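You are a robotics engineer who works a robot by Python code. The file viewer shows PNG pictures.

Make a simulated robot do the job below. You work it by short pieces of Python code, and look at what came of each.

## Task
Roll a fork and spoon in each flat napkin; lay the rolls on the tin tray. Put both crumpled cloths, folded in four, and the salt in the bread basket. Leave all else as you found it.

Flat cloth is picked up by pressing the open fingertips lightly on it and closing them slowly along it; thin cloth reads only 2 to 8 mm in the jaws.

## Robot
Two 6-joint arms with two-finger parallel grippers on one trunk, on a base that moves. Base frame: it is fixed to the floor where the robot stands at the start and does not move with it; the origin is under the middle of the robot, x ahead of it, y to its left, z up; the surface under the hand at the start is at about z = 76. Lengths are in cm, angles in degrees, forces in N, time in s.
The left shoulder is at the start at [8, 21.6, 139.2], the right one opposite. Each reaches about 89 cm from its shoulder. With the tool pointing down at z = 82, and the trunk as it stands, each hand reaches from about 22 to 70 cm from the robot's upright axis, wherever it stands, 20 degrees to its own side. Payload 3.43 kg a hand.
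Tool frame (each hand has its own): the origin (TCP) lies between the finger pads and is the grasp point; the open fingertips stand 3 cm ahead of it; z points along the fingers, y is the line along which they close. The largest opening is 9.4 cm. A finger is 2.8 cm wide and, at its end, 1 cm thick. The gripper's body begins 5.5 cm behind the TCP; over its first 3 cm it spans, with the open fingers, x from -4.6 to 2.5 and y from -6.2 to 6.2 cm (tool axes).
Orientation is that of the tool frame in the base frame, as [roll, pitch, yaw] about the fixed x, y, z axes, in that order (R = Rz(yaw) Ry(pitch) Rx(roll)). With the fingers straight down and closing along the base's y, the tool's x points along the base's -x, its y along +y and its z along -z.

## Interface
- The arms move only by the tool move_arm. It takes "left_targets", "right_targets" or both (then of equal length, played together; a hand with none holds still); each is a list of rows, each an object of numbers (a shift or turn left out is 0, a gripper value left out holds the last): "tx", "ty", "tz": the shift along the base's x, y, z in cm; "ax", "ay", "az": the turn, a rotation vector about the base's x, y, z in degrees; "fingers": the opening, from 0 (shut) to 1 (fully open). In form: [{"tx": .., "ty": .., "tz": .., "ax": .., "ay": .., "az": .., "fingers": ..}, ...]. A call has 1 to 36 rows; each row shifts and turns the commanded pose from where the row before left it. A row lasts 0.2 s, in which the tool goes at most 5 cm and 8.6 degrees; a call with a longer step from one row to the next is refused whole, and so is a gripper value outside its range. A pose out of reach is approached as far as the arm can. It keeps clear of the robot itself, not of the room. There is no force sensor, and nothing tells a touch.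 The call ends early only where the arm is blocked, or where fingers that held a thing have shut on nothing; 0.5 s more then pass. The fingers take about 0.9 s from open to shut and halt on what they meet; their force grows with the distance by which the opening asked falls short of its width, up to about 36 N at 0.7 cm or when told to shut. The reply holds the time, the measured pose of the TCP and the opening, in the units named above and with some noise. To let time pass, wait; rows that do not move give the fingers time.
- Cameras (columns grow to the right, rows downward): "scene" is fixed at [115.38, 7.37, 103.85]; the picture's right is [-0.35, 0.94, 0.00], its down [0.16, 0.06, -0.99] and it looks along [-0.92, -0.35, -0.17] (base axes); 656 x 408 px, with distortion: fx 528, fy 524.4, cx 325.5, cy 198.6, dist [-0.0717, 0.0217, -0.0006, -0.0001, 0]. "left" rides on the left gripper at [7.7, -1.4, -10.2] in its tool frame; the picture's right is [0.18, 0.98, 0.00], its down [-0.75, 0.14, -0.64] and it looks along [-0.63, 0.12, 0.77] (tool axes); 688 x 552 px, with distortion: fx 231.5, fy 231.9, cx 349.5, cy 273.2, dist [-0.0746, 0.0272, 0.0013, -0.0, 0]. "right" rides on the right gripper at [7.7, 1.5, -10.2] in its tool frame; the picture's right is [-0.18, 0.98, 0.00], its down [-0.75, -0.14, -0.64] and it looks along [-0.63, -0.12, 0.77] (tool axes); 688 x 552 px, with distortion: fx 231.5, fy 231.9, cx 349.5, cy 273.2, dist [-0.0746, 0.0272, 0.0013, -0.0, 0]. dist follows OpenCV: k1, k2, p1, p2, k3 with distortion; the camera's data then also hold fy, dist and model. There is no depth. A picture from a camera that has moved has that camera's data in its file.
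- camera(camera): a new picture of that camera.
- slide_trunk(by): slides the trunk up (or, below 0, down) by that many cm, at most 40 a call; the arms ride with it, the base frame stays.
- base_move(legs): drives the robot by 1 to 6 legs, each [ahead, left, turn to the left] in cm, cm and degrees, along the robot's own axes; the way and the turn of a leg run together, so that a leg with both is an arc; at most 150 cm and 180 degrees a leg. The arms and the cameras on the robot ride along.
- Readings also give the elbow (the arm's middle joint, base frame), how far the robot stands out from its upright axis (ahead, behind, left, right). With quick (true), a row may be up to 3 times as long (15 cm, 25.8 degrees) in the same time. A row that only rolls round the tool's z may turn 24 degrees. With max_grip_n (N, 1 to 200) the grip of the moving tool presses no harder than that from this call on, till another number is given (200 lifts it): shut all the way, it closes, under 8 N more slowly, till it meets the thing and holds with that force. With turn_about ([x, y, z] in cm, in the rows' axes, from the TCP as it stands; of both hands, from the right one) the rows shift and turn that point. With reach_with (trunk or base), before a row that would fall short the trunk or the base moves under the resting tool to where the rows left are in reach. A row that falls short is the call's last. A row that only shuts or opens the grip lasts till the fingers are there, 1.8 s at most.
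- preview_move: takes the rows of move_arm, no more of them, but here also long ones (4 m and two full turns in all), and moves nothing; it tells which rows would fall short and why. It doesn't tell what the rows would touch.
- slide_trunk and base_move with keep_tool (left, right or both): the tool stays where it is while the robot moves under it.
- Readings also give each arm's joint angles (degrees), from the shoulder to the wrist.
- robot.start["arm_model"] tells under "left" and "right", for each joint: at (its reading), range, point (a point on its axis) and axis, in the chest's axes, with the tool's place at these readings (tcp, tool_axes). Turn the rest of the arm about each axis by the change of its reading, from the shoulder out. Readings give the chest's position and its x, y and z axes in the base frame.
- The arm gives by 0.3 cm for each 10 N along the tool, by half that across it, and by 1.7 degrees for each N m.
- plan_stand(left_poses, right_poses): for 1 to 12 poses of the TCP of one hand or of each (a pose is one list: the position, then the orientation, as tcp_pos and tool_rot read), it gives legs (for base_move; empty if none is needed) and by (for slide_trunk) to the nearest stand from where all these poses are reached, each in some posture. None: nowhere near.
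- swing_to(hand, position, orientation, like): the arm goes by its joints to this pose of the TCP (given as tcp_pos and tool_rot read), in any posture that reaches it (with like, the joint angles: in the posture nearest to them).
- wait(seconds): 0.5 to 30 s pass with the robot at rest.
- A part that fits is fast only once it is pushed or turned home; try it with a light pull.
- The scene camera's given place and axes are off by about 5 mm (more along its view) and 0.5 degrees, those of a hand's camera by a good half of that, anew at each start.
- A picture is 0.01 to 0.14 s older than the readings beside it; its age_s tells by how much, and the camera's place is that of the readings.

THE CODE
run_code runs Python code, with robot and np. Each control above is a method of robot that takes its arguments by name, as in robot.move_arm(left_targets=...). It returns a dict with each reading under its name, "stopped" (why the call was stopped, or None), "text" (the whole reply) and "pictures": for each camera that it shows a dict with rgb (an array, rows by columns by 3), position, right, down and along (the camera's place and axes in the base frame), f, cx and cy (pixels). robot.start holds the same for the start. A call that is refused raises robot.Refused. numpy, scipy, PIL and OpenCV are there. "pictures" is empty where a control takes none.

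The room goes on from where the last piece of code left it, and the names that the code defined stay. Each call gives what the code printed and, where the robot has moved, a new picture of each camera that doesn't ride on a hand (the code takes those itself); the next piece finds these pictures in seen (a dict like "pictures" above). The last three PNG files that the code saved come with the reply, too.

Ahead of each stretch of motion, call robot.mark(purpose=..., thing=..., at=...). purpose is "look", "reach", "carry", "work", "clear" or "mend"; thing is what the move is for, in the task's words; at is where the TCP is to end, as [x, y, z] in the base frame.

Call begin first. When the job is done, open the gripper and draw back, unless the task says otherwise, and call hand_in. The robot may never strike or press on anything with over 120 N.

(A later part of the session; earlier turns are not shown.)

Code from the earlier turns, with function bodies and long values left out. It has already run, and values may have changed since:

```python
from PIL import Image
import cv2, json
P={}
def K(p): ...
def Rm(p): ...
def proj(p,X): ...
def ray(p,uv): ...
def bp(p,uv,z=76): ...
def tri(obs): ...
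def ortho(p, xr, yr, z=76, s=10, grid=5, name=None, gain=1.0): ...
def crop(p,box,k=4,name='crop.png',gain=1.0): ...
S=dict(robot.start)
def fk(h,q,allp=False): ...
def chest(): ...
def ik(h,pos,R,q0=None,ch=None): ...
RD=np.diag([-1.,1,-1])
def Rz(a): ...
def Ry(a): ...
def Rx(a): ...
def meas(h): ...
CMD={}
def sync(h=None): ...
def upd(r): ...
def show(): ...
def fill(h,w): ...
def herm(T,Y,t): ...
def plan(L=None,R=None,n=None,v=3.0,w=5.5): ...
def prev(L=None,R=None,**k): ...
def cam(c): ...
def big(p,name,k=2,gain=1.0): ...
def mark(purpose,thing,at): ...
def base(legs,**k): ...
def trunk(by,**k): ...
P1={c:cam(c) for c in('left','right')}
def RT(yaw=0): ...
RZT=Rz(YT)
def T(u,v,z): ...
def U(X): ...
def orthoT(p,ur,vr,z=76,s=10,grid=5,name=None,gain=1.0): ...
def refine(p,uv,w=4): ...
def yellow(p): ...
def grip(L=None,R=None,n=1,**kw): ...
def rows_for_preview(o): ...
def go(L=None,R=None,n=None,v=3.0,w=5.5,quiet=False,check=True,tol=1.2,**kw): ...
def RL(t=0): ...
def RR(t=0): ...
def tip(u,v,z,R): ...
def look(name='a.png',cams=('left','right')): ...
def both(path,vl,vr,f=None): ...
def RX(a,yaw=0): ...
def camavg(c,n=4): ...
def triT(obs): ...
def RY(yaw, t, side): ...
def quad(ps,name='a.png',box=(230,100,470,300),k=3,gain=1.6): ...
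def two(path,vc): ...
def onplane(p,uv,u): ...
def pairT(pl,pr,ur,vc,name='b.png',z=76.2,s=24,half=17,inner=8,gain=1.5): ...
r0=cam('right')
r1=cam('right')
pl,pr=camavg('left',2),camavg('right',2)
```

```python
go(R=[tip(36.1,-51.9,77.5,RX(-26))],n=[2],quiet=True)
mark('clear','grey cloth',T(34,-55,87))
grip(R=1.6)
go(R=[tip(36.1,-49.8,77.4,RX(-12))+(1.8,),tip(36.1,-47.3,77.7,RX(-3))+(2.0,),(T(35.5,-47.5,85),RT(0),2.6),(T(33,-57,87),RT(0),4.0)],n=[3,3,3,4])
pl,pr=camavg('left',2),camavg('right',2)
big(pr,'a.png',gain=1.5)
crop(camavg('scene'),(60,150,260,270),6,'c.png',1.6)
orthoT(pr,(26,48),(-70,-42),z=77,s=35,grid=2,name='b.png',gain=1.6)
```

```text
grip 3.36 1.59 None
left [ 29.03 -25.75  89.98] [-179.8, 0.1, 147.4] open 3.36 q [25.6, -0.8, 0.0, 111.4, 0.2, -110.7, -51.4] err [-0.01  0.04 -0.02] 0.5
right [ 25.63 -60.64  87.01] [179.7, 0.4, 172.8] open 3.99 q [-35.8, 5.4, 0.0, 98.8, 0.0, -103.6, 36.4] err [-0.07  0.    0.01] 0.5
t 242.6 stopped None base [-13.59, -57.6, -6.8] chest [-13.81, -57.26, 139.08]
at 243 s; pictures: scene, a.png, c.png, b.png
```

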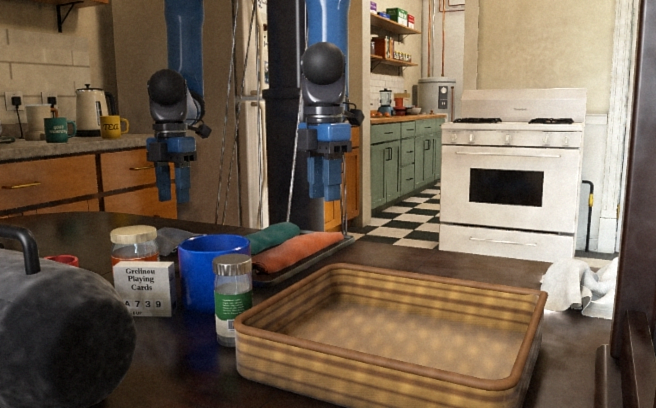

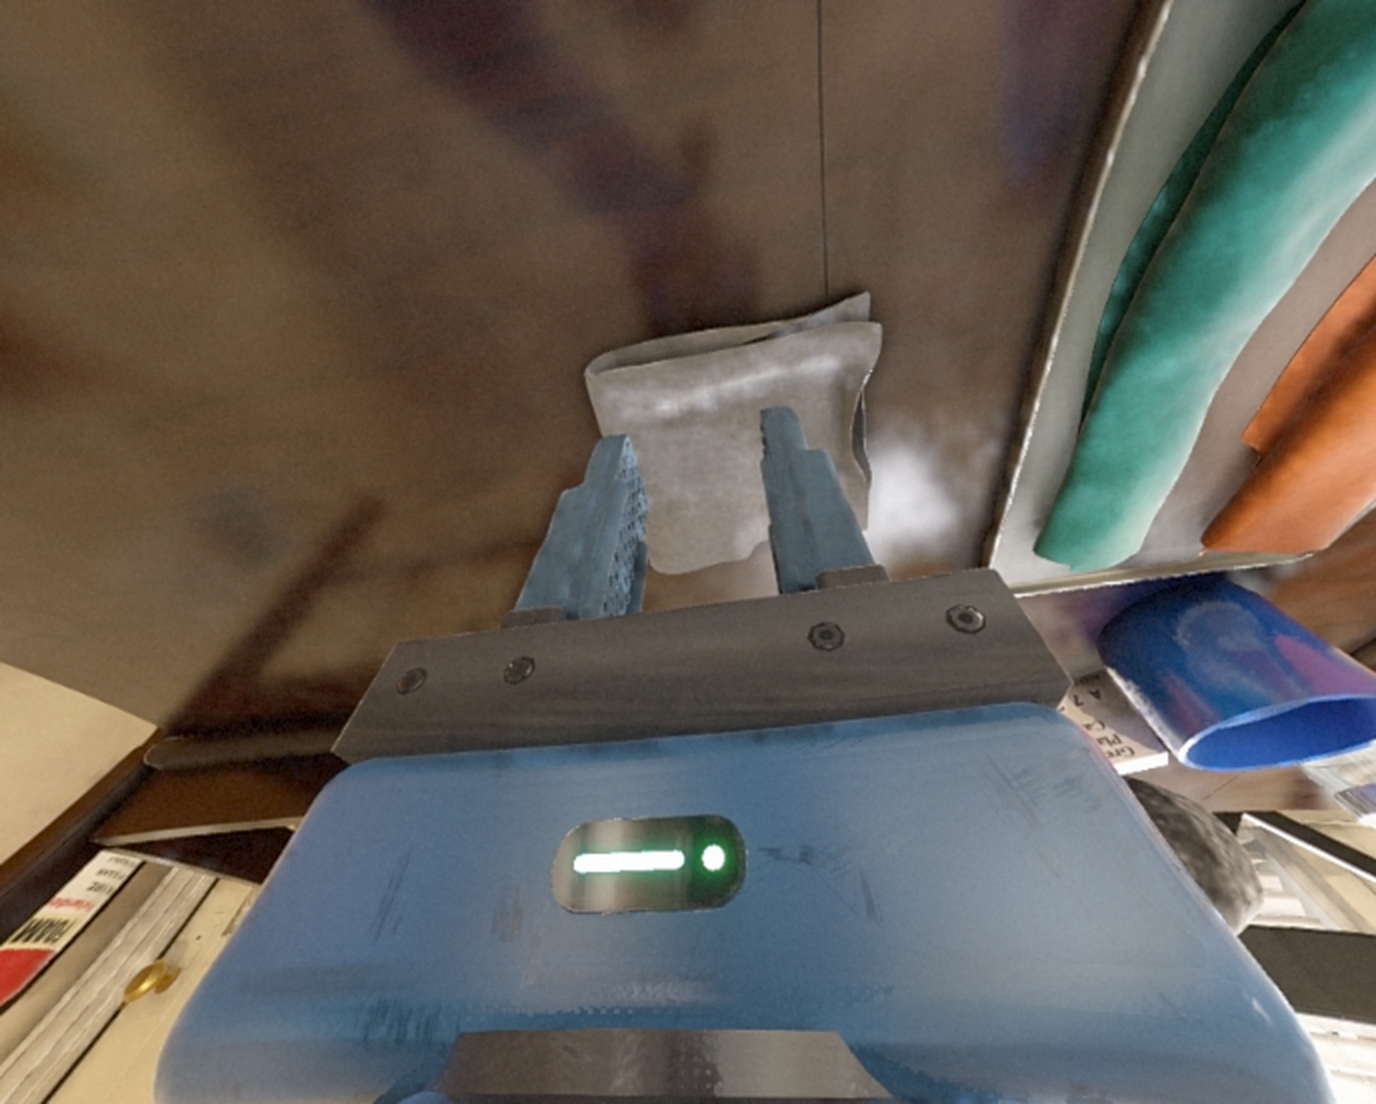

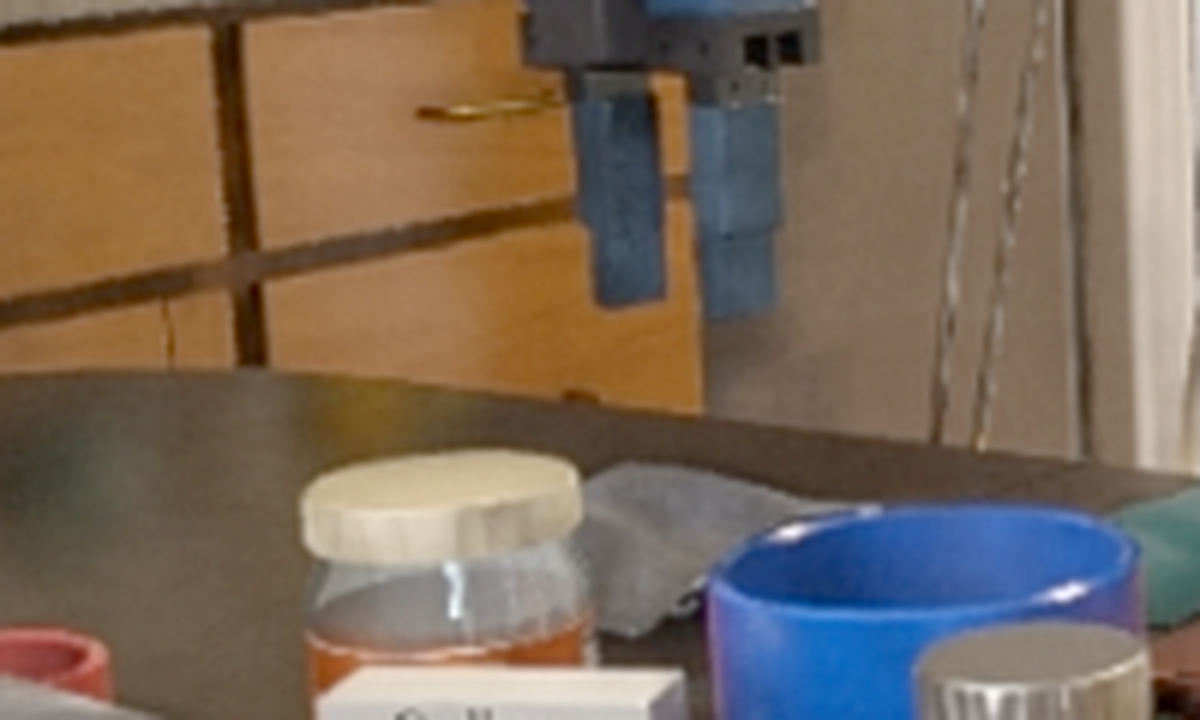

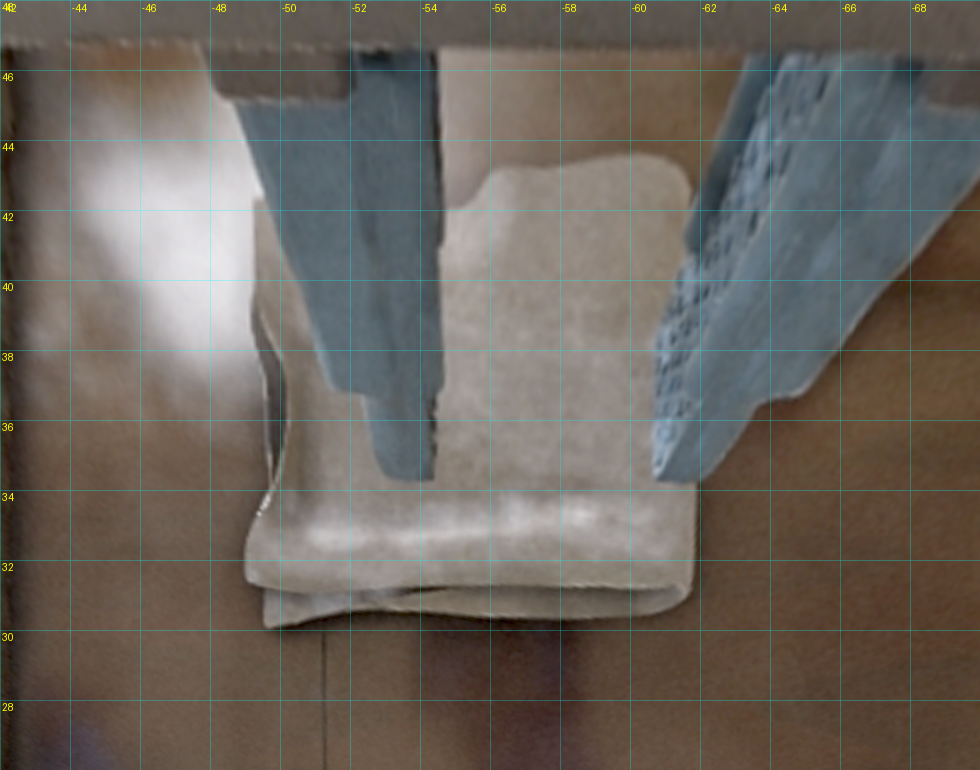

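```python
mark('reach','grey cloth',T(36.3,-60.5,79.1))
go(R=[tip(36.3,-60.6,80,RX(3.5))+(3.7,),tip(36.3,-60.6,77.3,RX(3.5)),tip(36.3,-60.6,76.05,RX(3.5))],n=[3,2,3])
r0=cam('right')
def close_toward(h,d,n=6,**kw):
    # shut while the centre follows, so that the finger on side d stays put
    f0=CMD[h][2]; d=np.array(d,float)*(f0*9.4-0.6)/2; rows=[]
    for i in range(n+1):
        s=d/n*(1 if i>0 else 0.02)
        rows.append(dict(tx=float(s[0]),ty=float(s[1]),tz=float(s[2]),fingers=float(max(0,f0*(1-(i+1)/n)))))
    rows.append(dict(fingers=0.0))
    r=robot.move_arm(**{h+'_targets':rows},**kw); upd(r)
    CMD[h][0]=CMD[h][0]+d*(1+0.02/n); CMD[h][2]=0; print('grip',S[h+'_opening'],r['stopped'])
close_toward('right',T(0,1,0),max_grip_n=25)
r1=cam('right')
Image.fromarray(np.hstack([crop(p,(250,20,520,320),3,'a.png',1.5) for p in(r0,r1)])).save('a.png')
crop(camavg('scene'),(100,180,250,270),8,'c.png',1.6)
```

```text
left [ 29.   -25.76  90.  ] [-179.9, 0.1, 147.4] open 3.36 q [25.6, -0.8, 0.0, 111.4, 0.2, -110.6, -51.4] err [-0.04  0.03  0.  ] 0.5
right [ 28.49 -64.77  79.21] [176.4, 0.3, 172.9] open 3.69 q [-27.0, 5.8, 0.0, 84.2, 3.1, -88.0, 27.3] err [-0.02  0.03  0.17] 0.3
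t 244.3 stopped None base [-13.59, -57.6, -6.8] chest [-13.86, -57.27, 139.09]
grip 0.57 None
at 247 s; pictures: scene, a.png, c.png
```

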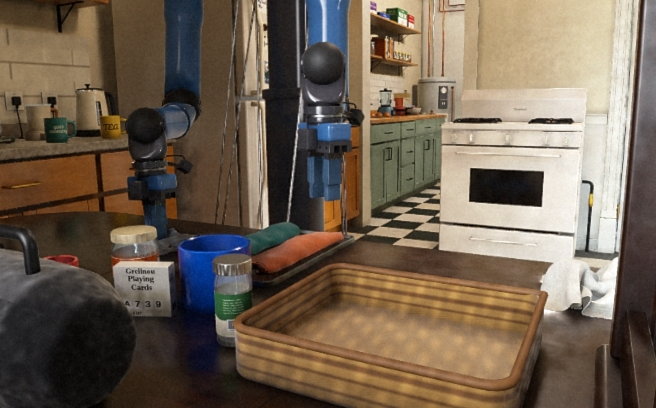

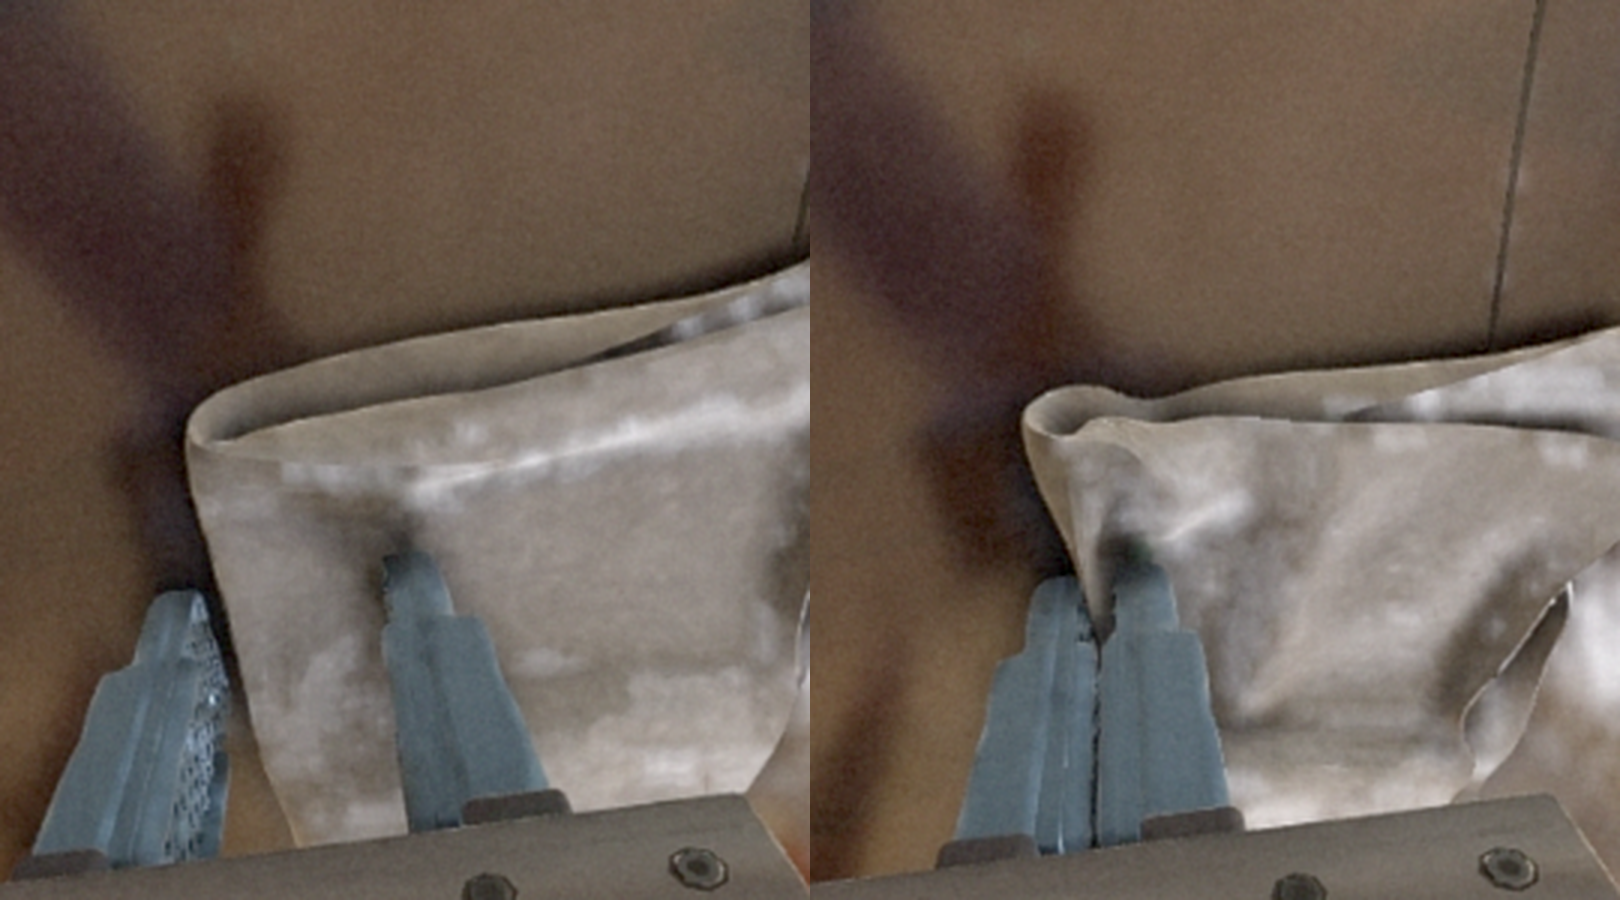

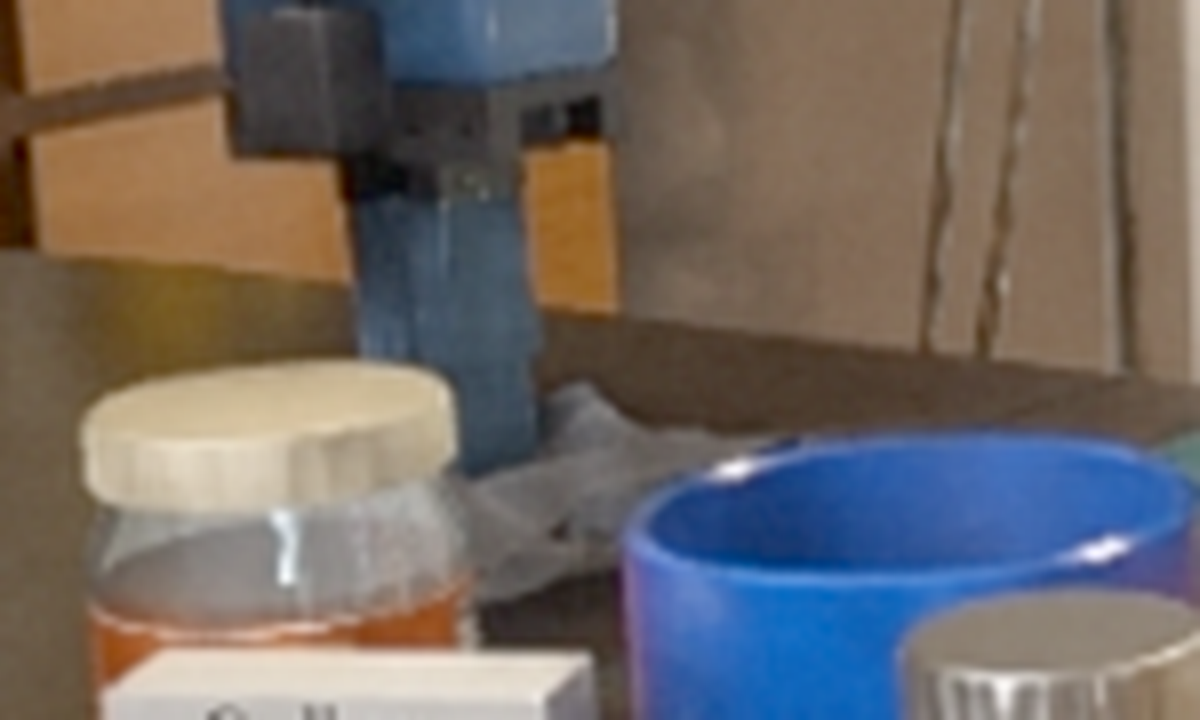

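```python
mark('carry','grey cloth',T(62,-3.5,81))
go(R=[tip(36.3,-57,81,RX(3)),tip(37,-55.5,87,RZT@Rz(-15)@RD),tip(42,-64,94,RL(-25))],n=[4,4,None],w=6.5)
pl,pr=camavg('left',2),camavg('right',2)
Image.fromarray(np.hstack([crop(pl,(0,0,688,552),1,'a.png',1.4),crop(pr,(0,0,688,552),1,'a.png',1.6)])).save('a.png')
crop(camavg('scene'),(40,110,220,250),7,'c.png',1.6)
# basket floor height from the two early left pictures
for z in(76,76.3,76.6,77,77.4):
    A=np.array(orthoT(P['left'],(54,61),(0,10),z=z,s=10,grid=0).convert('L'),float);B=np.array(orthoT(P1['left'],(54,61),(0,10),z=z,s=10,grid=0).convert('L'),float)
    A-=cv2.GaussianBlur(A,(0,0),10);B-=cv2.GaussianBlur(B,(0,0),10)
    print(z,np.round(cv2.phaseCorrelate(A,B)[0],1),round(float((A*B).sum()/np.sqrt((A*A).sum()*(B*B).sum())),2))
```

```text
left [ 29.02 -25.77  89.98] [-179.9, 0.1, 147.4] open 3.36 q [25.6, -0.8, 0.0, 111.4, 0.2, -110.7, -51.4] err [-0.02  0.02 -0.02] 0.5
right [ 32.45 -68.46  96.72] [154.9, 0.4, 83.0] open 0.32 q [-27.7, 2.0, 0.0, 117.2, -11.8, -96.8, 114.1] err [-0.06  0.08  0.  ] 0.4
t 251.4 stopped None base [-13.59, -57.6, -6.8] chest [-13.82, -57.28, 139.08]
76 [-0.4 -0.2] 0.65
76.3 [-0.2 -0.3] 0.8
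76.6 [-0.1 -0.2] 0.9
77 [0.1 0.1] 0.96
77.4 [0.3 0.1] 0.89
at 252 s; pictures: scene, a.png, c.png
```

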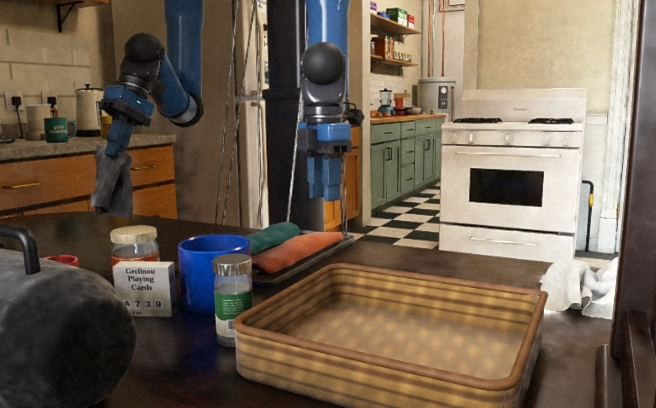

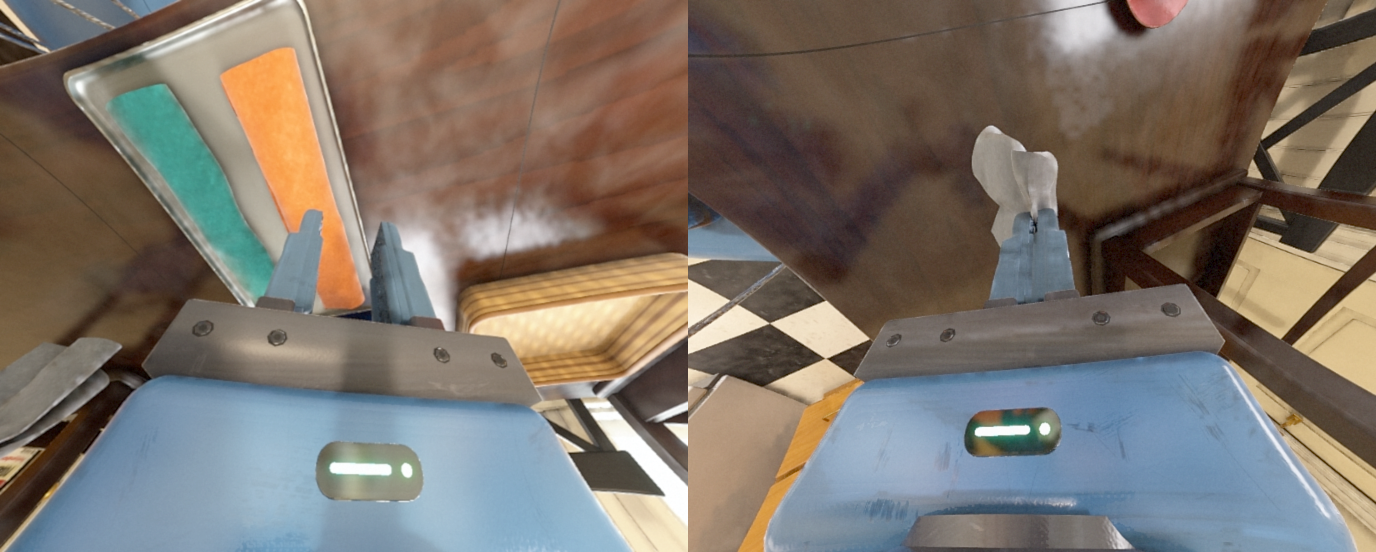

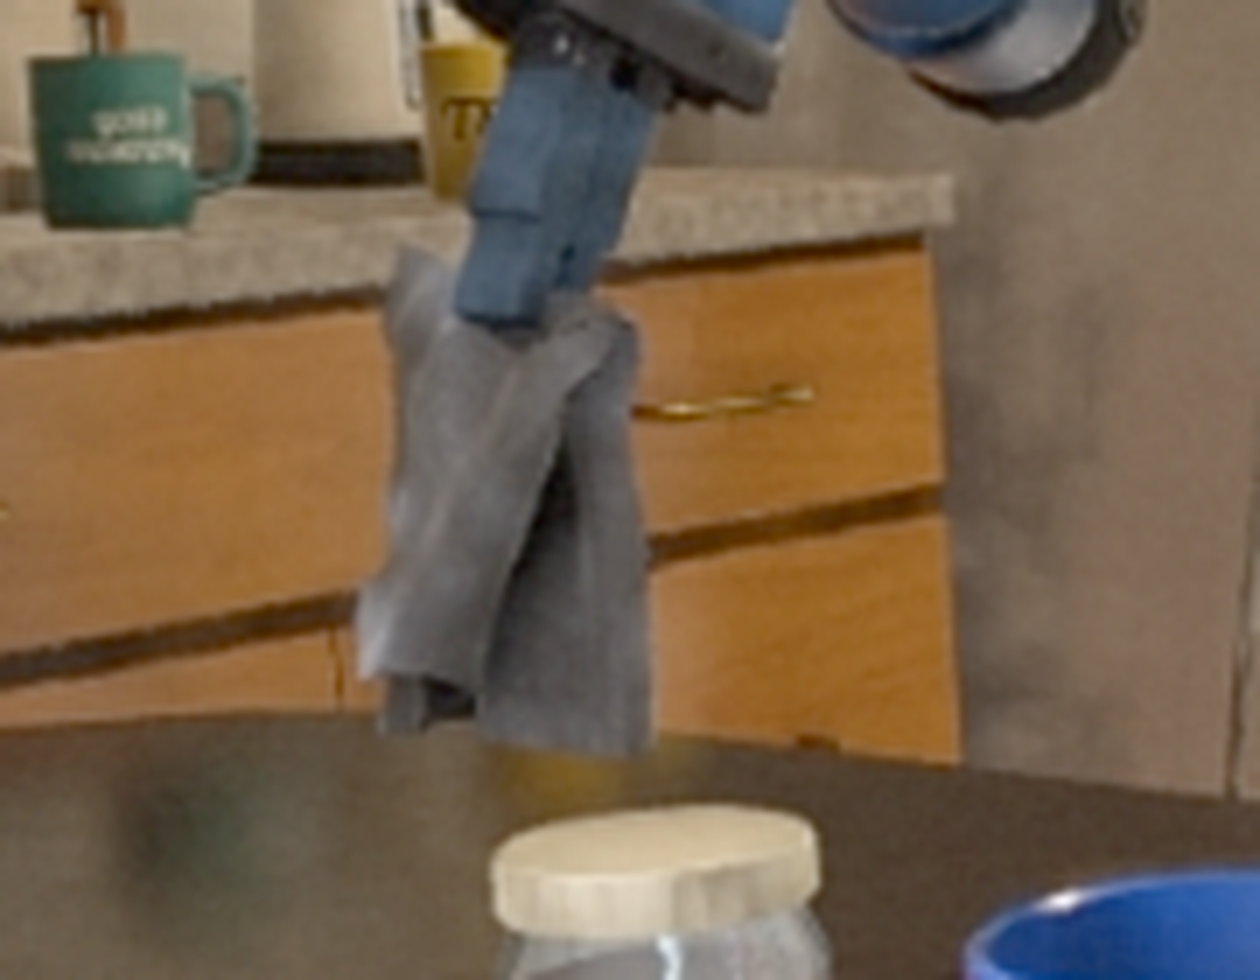

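```python
base([[2.5,65,0]])
print(U(np.r_[S['robot x, y, heading'][:2],0]))
print(U(CMD['right'][0]),U(CMD['left'][0]))
prev(R=[tip(58,-3,96,RL(-25)),tip(70,-3.3,91,RL(-25)),tip(69.5,-3.3,87,RL(-25)),tip(62.5,-3.3,78.5,RL(-25))])
pl,pr=camavg('left',2),camavg('right',2)
Image.fromarray(np.hstack([crop(pl,(0,0,688,552),1,'a.png',1.2),crop(pr,(0,0,688,552),1,'a.png',1.2)])).save('a.png')
crop(camavg('scene'),(390,110,610,290),6,'c.png',1.3)
```

```text
left [39.2  38.74 89.93] [-179.8, 0.1, 147.4] open 3.36 q [25.6, -0.8, 0.0, 111.4, 0.2, -110.7, -51.4] err [0. 0. 0.] 0.0
right [42.58 -3.95 96.75] [154.9, 0.3, 82.6] open 0.32 q [-27.7, 2.1, 0.0, 117.2, -11.9, -96.9, 114.5] err [0. 0. 0.] 0.0
t 255.7 stopped None base [-3.44, 7.21, -6.6] chest [-3.66, 7.33, 139.08]
[-4.3   6.73  0.  ]
[42.74  1.34 96.75] [34.11 43.29 89.93]
16 rows: every row is in reach
at 256 s; pictures: scene, a.png, c.png
```

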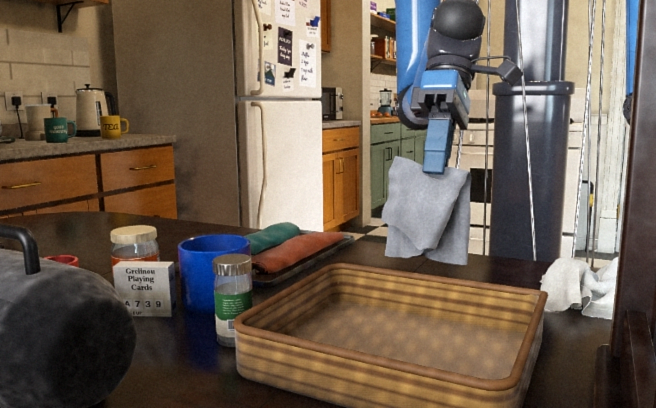

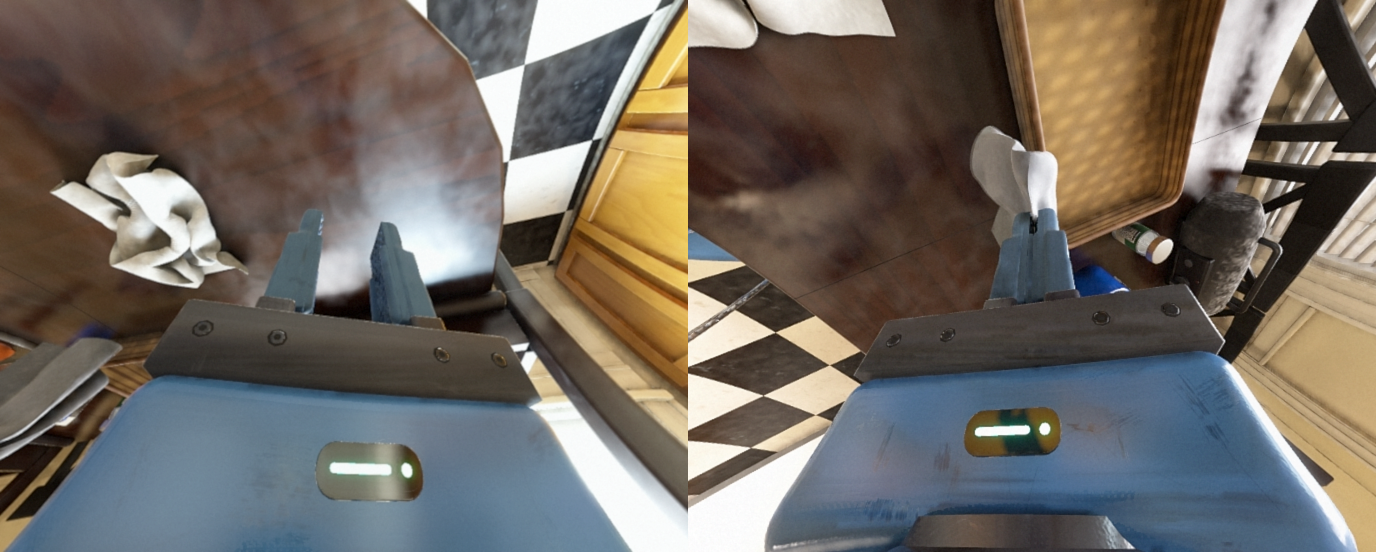

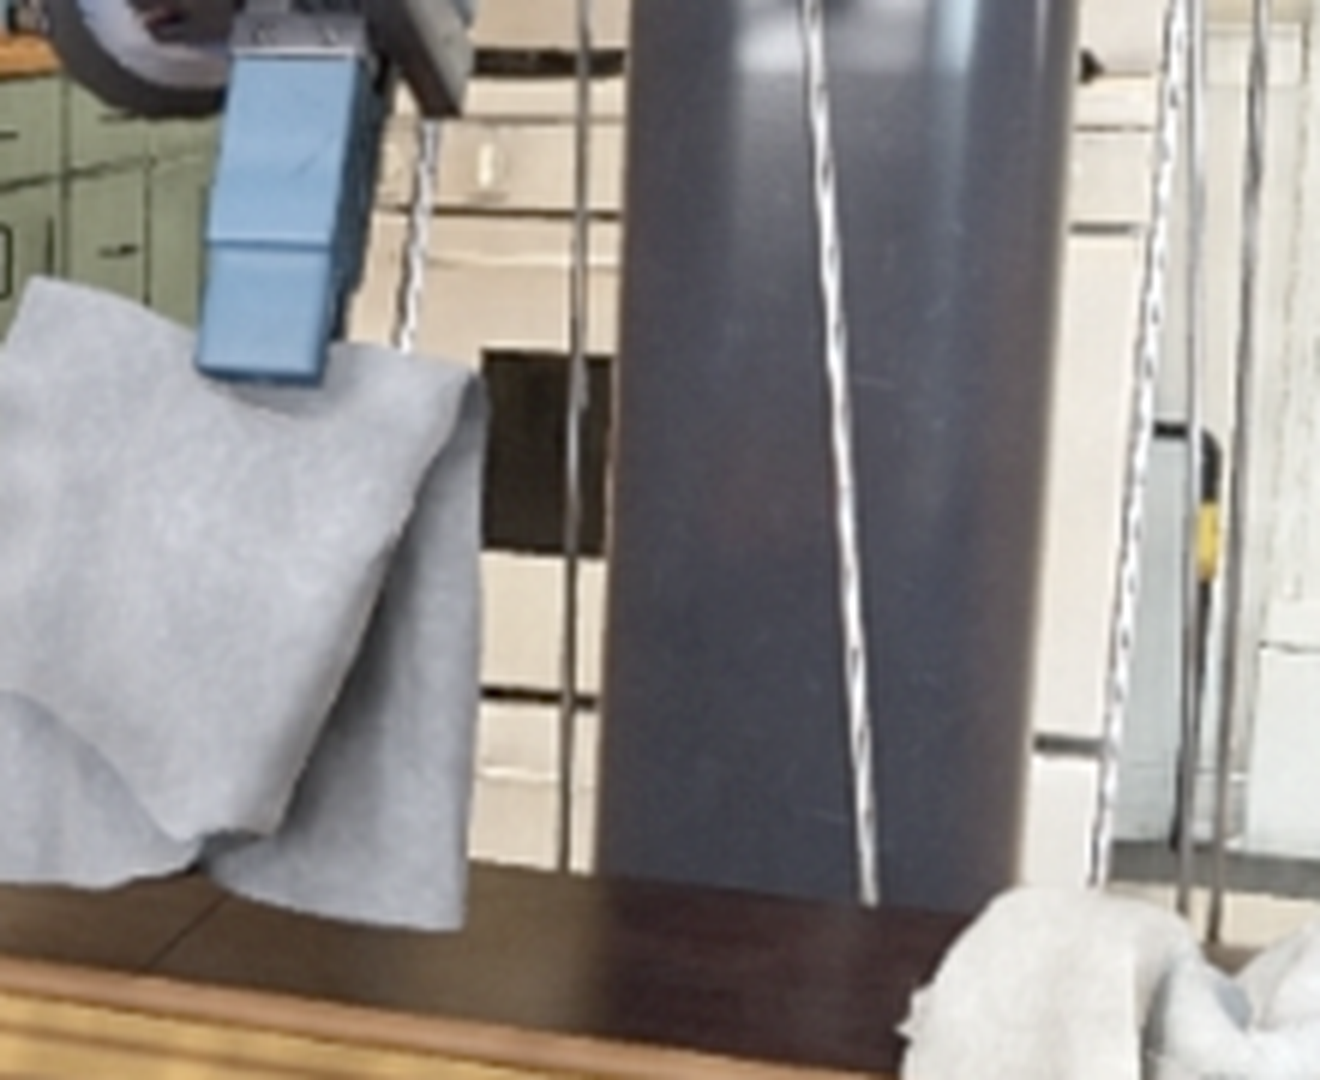

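```python
mark('mend','grey cloth',T(43,-3.5,80.3))
go(R=[tip(33,-3,92,RL(-10)),tip(30.5,-3.5,89,RL(0)),tip(35,-3.5,84.5,RL(5)),tip(42.5,-3.5,77.6,RL(15))],L=[(T(33,38,90),RT(-45)),(T(32,34,90),RT(-60)),(T(31,31,90),RT(-75)),(T(30,28,90),RT(-85))],n=[4,3,4,5])
r0=cam('right')
grip(R=2.5)
go(R=[tip(44.3,-3.5,80,RL(10))+(3.0,),tip(34,-3.5,83,RL(0))+(3.0,)],n=[3,5])
pr=camavg('right',2); pl=camavg('left',2); PW0=pl
Image.fromarray(np.hstack([r0['rgb'],pr['rgb']])).save('a.png')
orthoT(pr,(24,50),(-15,9),z=76.4,s=35,grid=1,name='b.png',gain=1.1)
crop(camavg('scene'),(360,190,520,290),7,'c.png',1.3)
```

```text
left [33.18 23.9  90.01] [179.8, -0.1, 87.9] open 3.36 q [-1.2, -12.9, 0.0, 123.3, -0.1, -110.2, -84.2] err [-0.05 -0.18  0.01] 0.2
right [42.46 -9.03 80.56] [-165.0, -0.1, 82.8] open 0.32 q [-13.6, 18.2, 0.0, 68.7, 3.7, -101.4, 104.3] err [-0.05 -0.21  0.06] 0.1
t 260.1 stopped None base [-3.45, 7.17, -6.6] chest [-3.68, 7.1, 139.08]
grip 3.36 2.5 None
left [33.22 23.91 90.05] [179.8, 0.0, 87.9] open 3.36 q [-1.2, -12.8, 0.0, 123.3, -0.1, -110.3, -84.2] err [-0.01 -0.17  0.05] 0.2
right [33.31 -7.89 85.99] [180.0, 0.2, 82.8] open 3.01 q [-20.0, -4.7, 0.0, 108.3, -0.2, -103.6, 110.4] err [ 0.   -0.21 -0.01] 0.2
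t 263.2 stopped None base [-3.45, 7.17, -6.6] chest [-3.68, 7.1, 139.08]
at 263 s; pictures: scene, a.png, b.png, c.png
```

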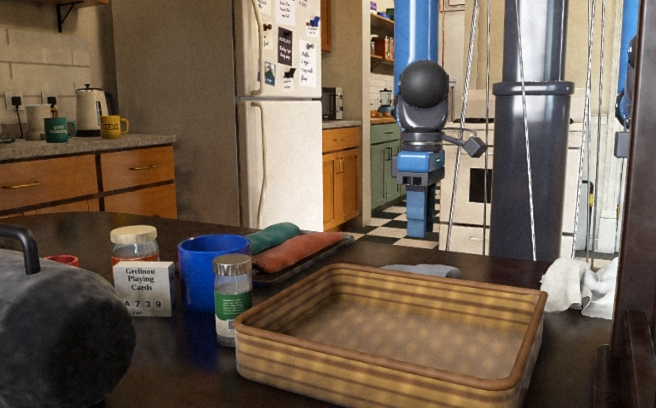

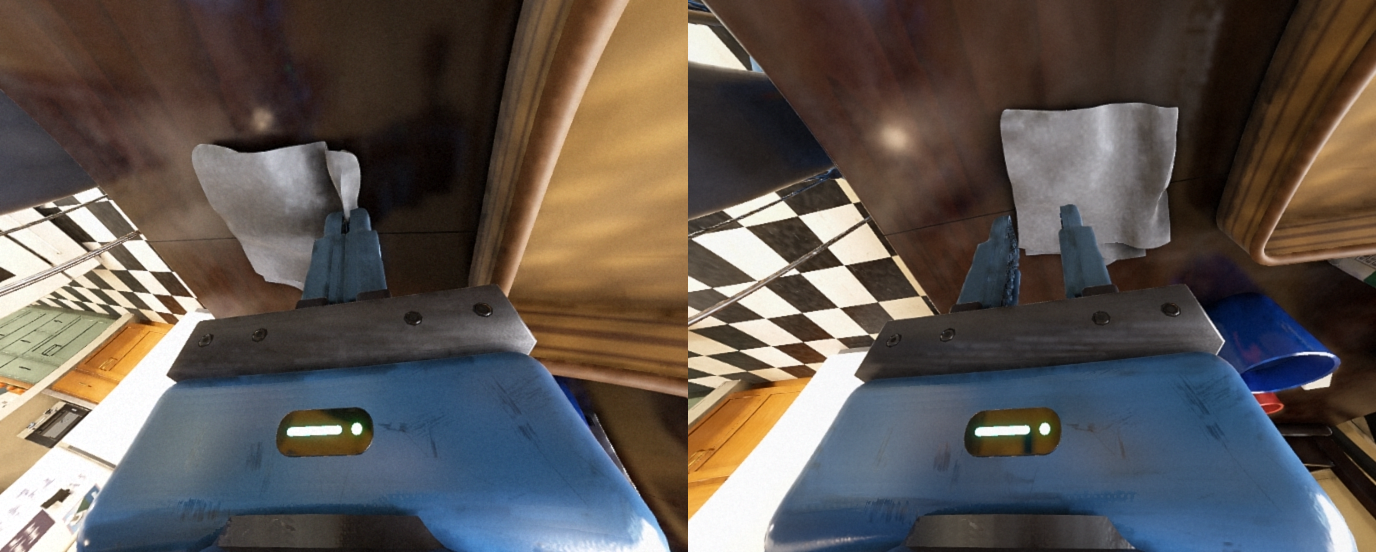

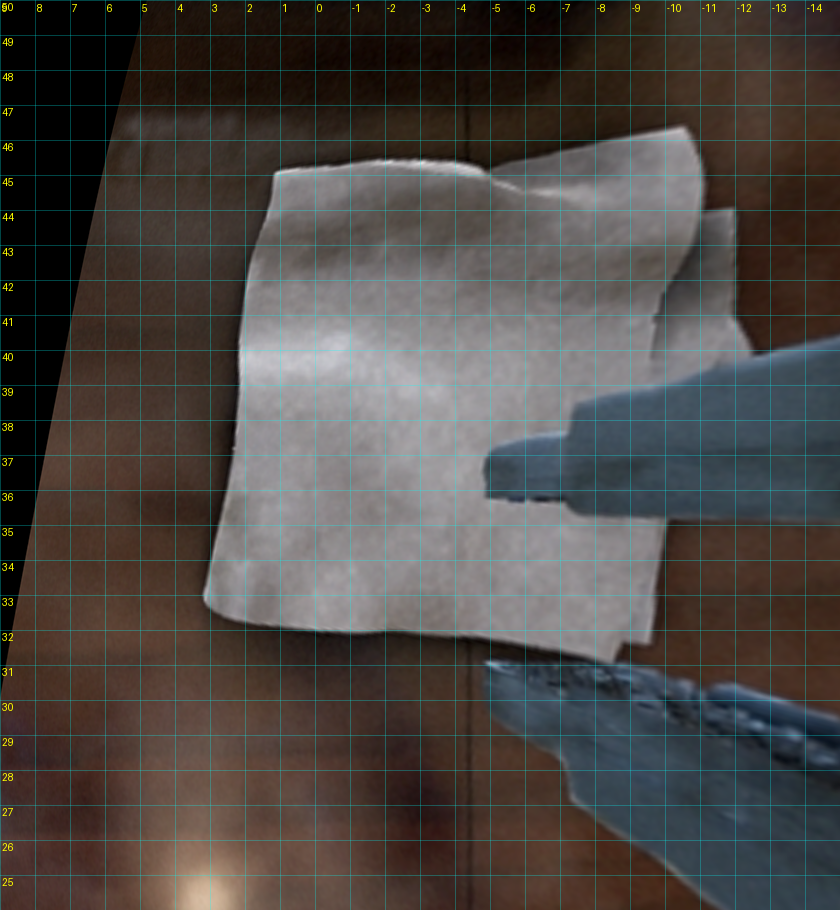

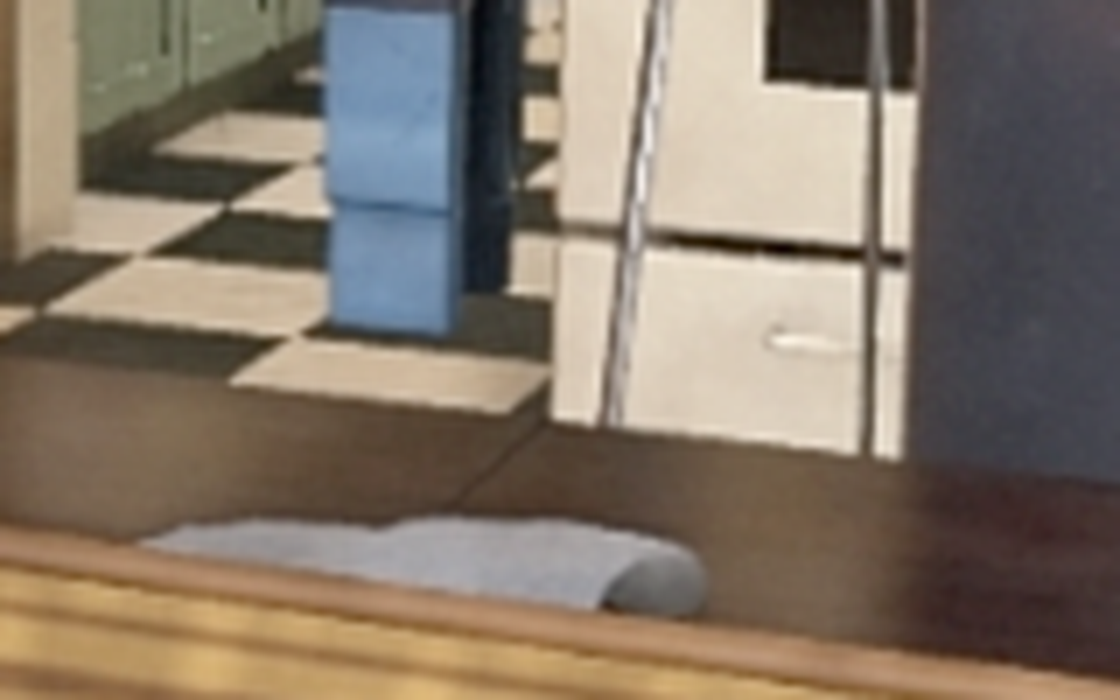

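```python
a=RY(-4,-2.5,-1)
mark('mend','grey cloth',T(33.3,-3.2,79))
go(R=[tip(33.3,-3.0,77.0,a)+(3.0,)],n=[4],quiet=True)
r0=cam('right')
orthoT(r0,(28,40),(-8,5),z=76.2,s=50,grid=1,name='b.png',gain=1.1)
```

```text
at 265 s; pictures: scene, b.png
```

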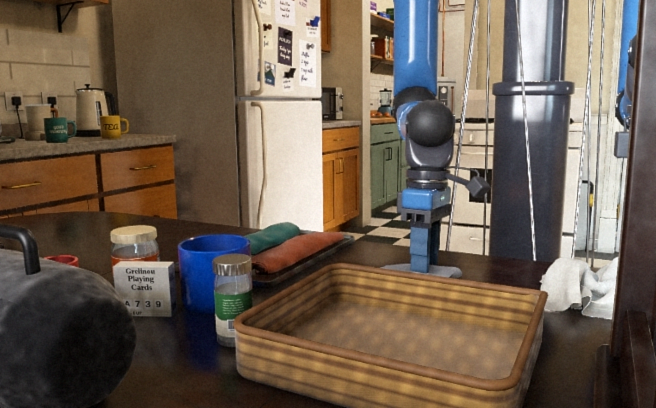

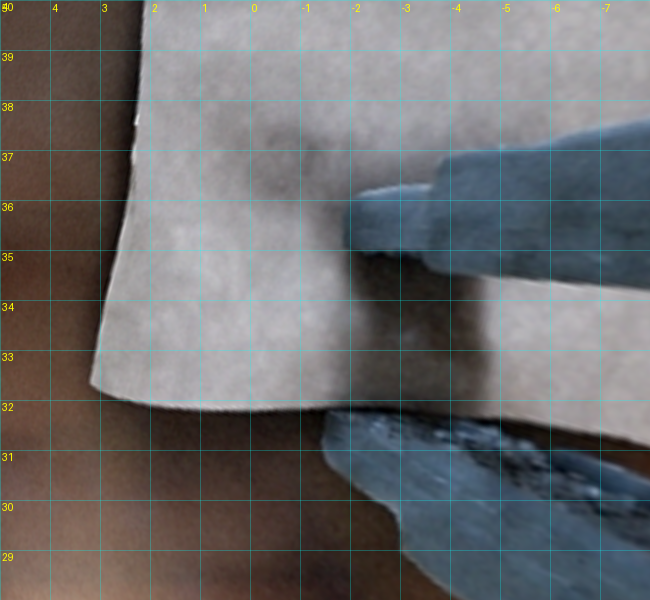

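```python
go(R=[tip(33.1,-3.0,75.9,a)],n=[3])
grip(R=0,n=3,max_grip_n=25)
r1=cam('right')
assert S['right_opening']>0.15
mark('carry','grey cloth',T(60,-3.5,84))
go(R=[tip(35.5,-3.2,82,RL(-5)),tip(42,-3.5,91,RL(-18)),tip(44,-3.5,100,RL(-30))],n=[3,4,4])
pr=cam('right')
Image.fromarray(np.hstack([r1['rgb'],pr['rgb']])).save('a.png')
crop(cam('scene'),(330,70,520,300),5,'c.png',1.2)
```

```text
left [33.15 23.93 90.06] [179.8, 0.0, 87.9] open 3.36 q [-1.2, -12.8, 0.0, 123.3, -0.1, -110.2, -84.2] err [-0.08 -0.15  0.06] 0.2
right [32.41 -7.17 79.2 ] [177.1, 0.1, 79.0] open 3.01 q [-22.3, -7.3, 0.0, 98.6, -1.3, -88.7, 116.6] err [ 0.06 -0.13  0.3 ] 0.4
t 265.5 stopped None base [-3.45, 7.17, -6.6] chest [-3.78, 7.13, 139.09]
grip 3.36 0.23 None
left [33.21 23.91 90.05] [179.8, 0.0, 87.9] open 3.36 q [-1.2, -12.8, 0.0, 123.3, -0.1, -110.3, -84.2] err [-0.02 -0.17  0.05] 0.2
right [ 41.68  -8.94 102.62] [150.1, -0.2, 82.7] open 0.23 q [-21.0, 0.5, 0.0, 129.4, -10.6, -101.5, 106.8] err [-0.06 -0.21  0.02] 0.3
t 269.8 stopped None base [-3.45, 7.17, -6.6] chest [-3.69, 7.09, 139.08]
at 271 s; pictures: scene, a.png, c.png
```

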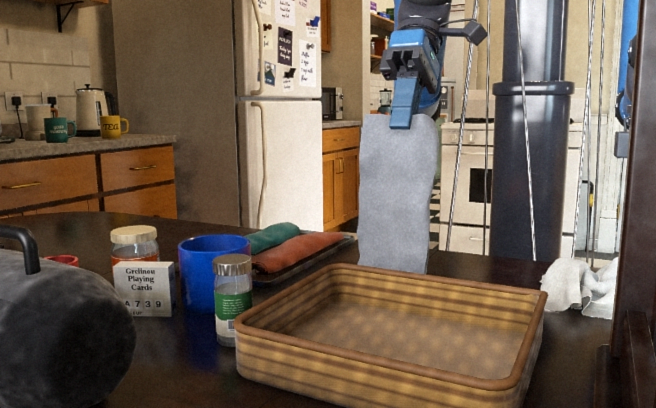

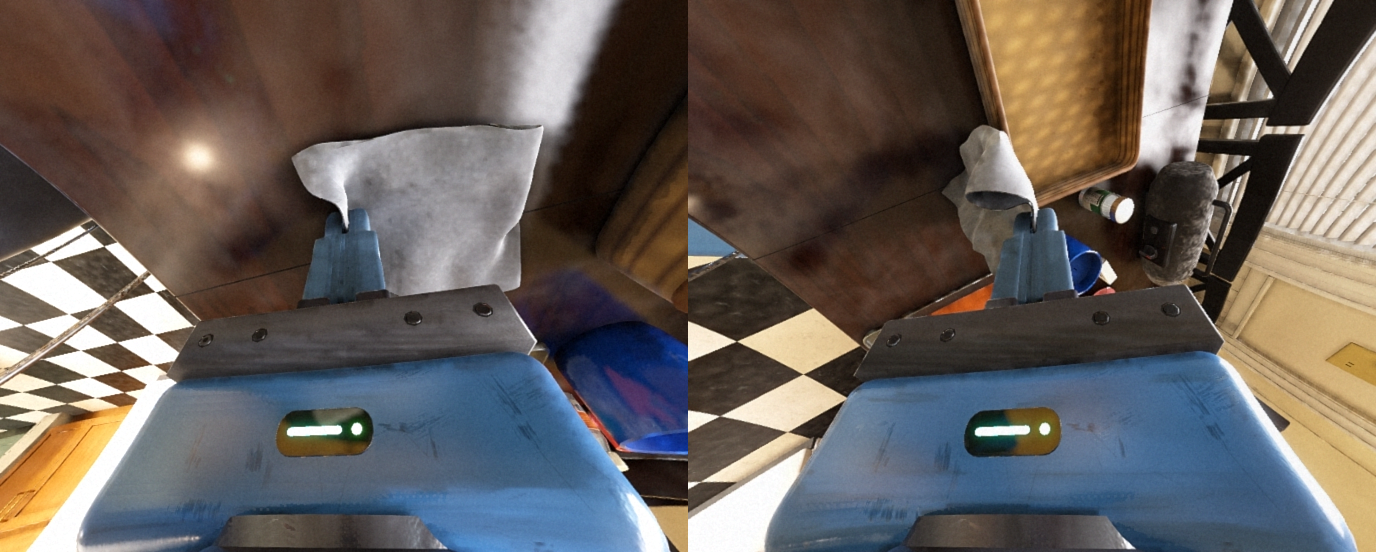

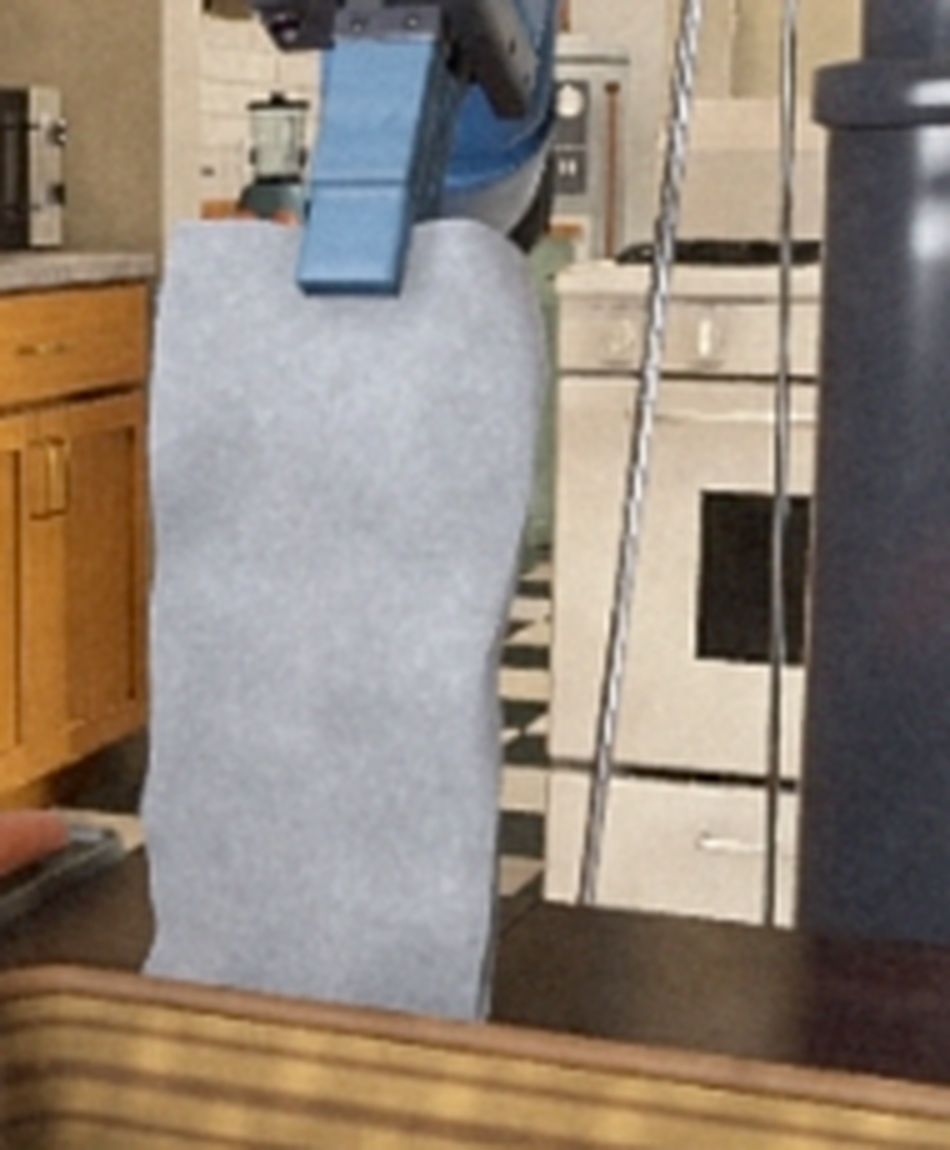

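```python
pr=camavg('right',2)
crop(pr,(230,100,390,290),6,'a.png',1.1)
vg=-3.2
PATH1=[tip(47,vg,106.5,RL(-38)),tip(55,vg,108,RL(-38)),tip(57.5,vg,101,RL(-34)),tip(63,vg,94.5,RL(-30)),tip(71,vg,87,RL(-28))]
prev(R=PATH1,n=[3,4,4,3,5])
for p_,R_ in PATH1: print(ik('right',p_,R_))
```

```text
19 rows: every row is in reach
(array([ -22.,    6.,    0.,  133.,  -14., -103.,  105.]), 0.0)
(array([ -17.,   18.,    0.,  120.,  -11., -100.,  102.]), 0.0)
(array([-16.,  17.,   0., 107.,  -9., -92., 103.]), 0.0)
(array([-13.,  24.,   0.,  86.,  -7., -81., 103.]), 0.0)
(array([-11.,  40.,   0.,  46.,  -6., -58., 104.]), 0.0)
at 272 s; pictures: scene, a.png
```

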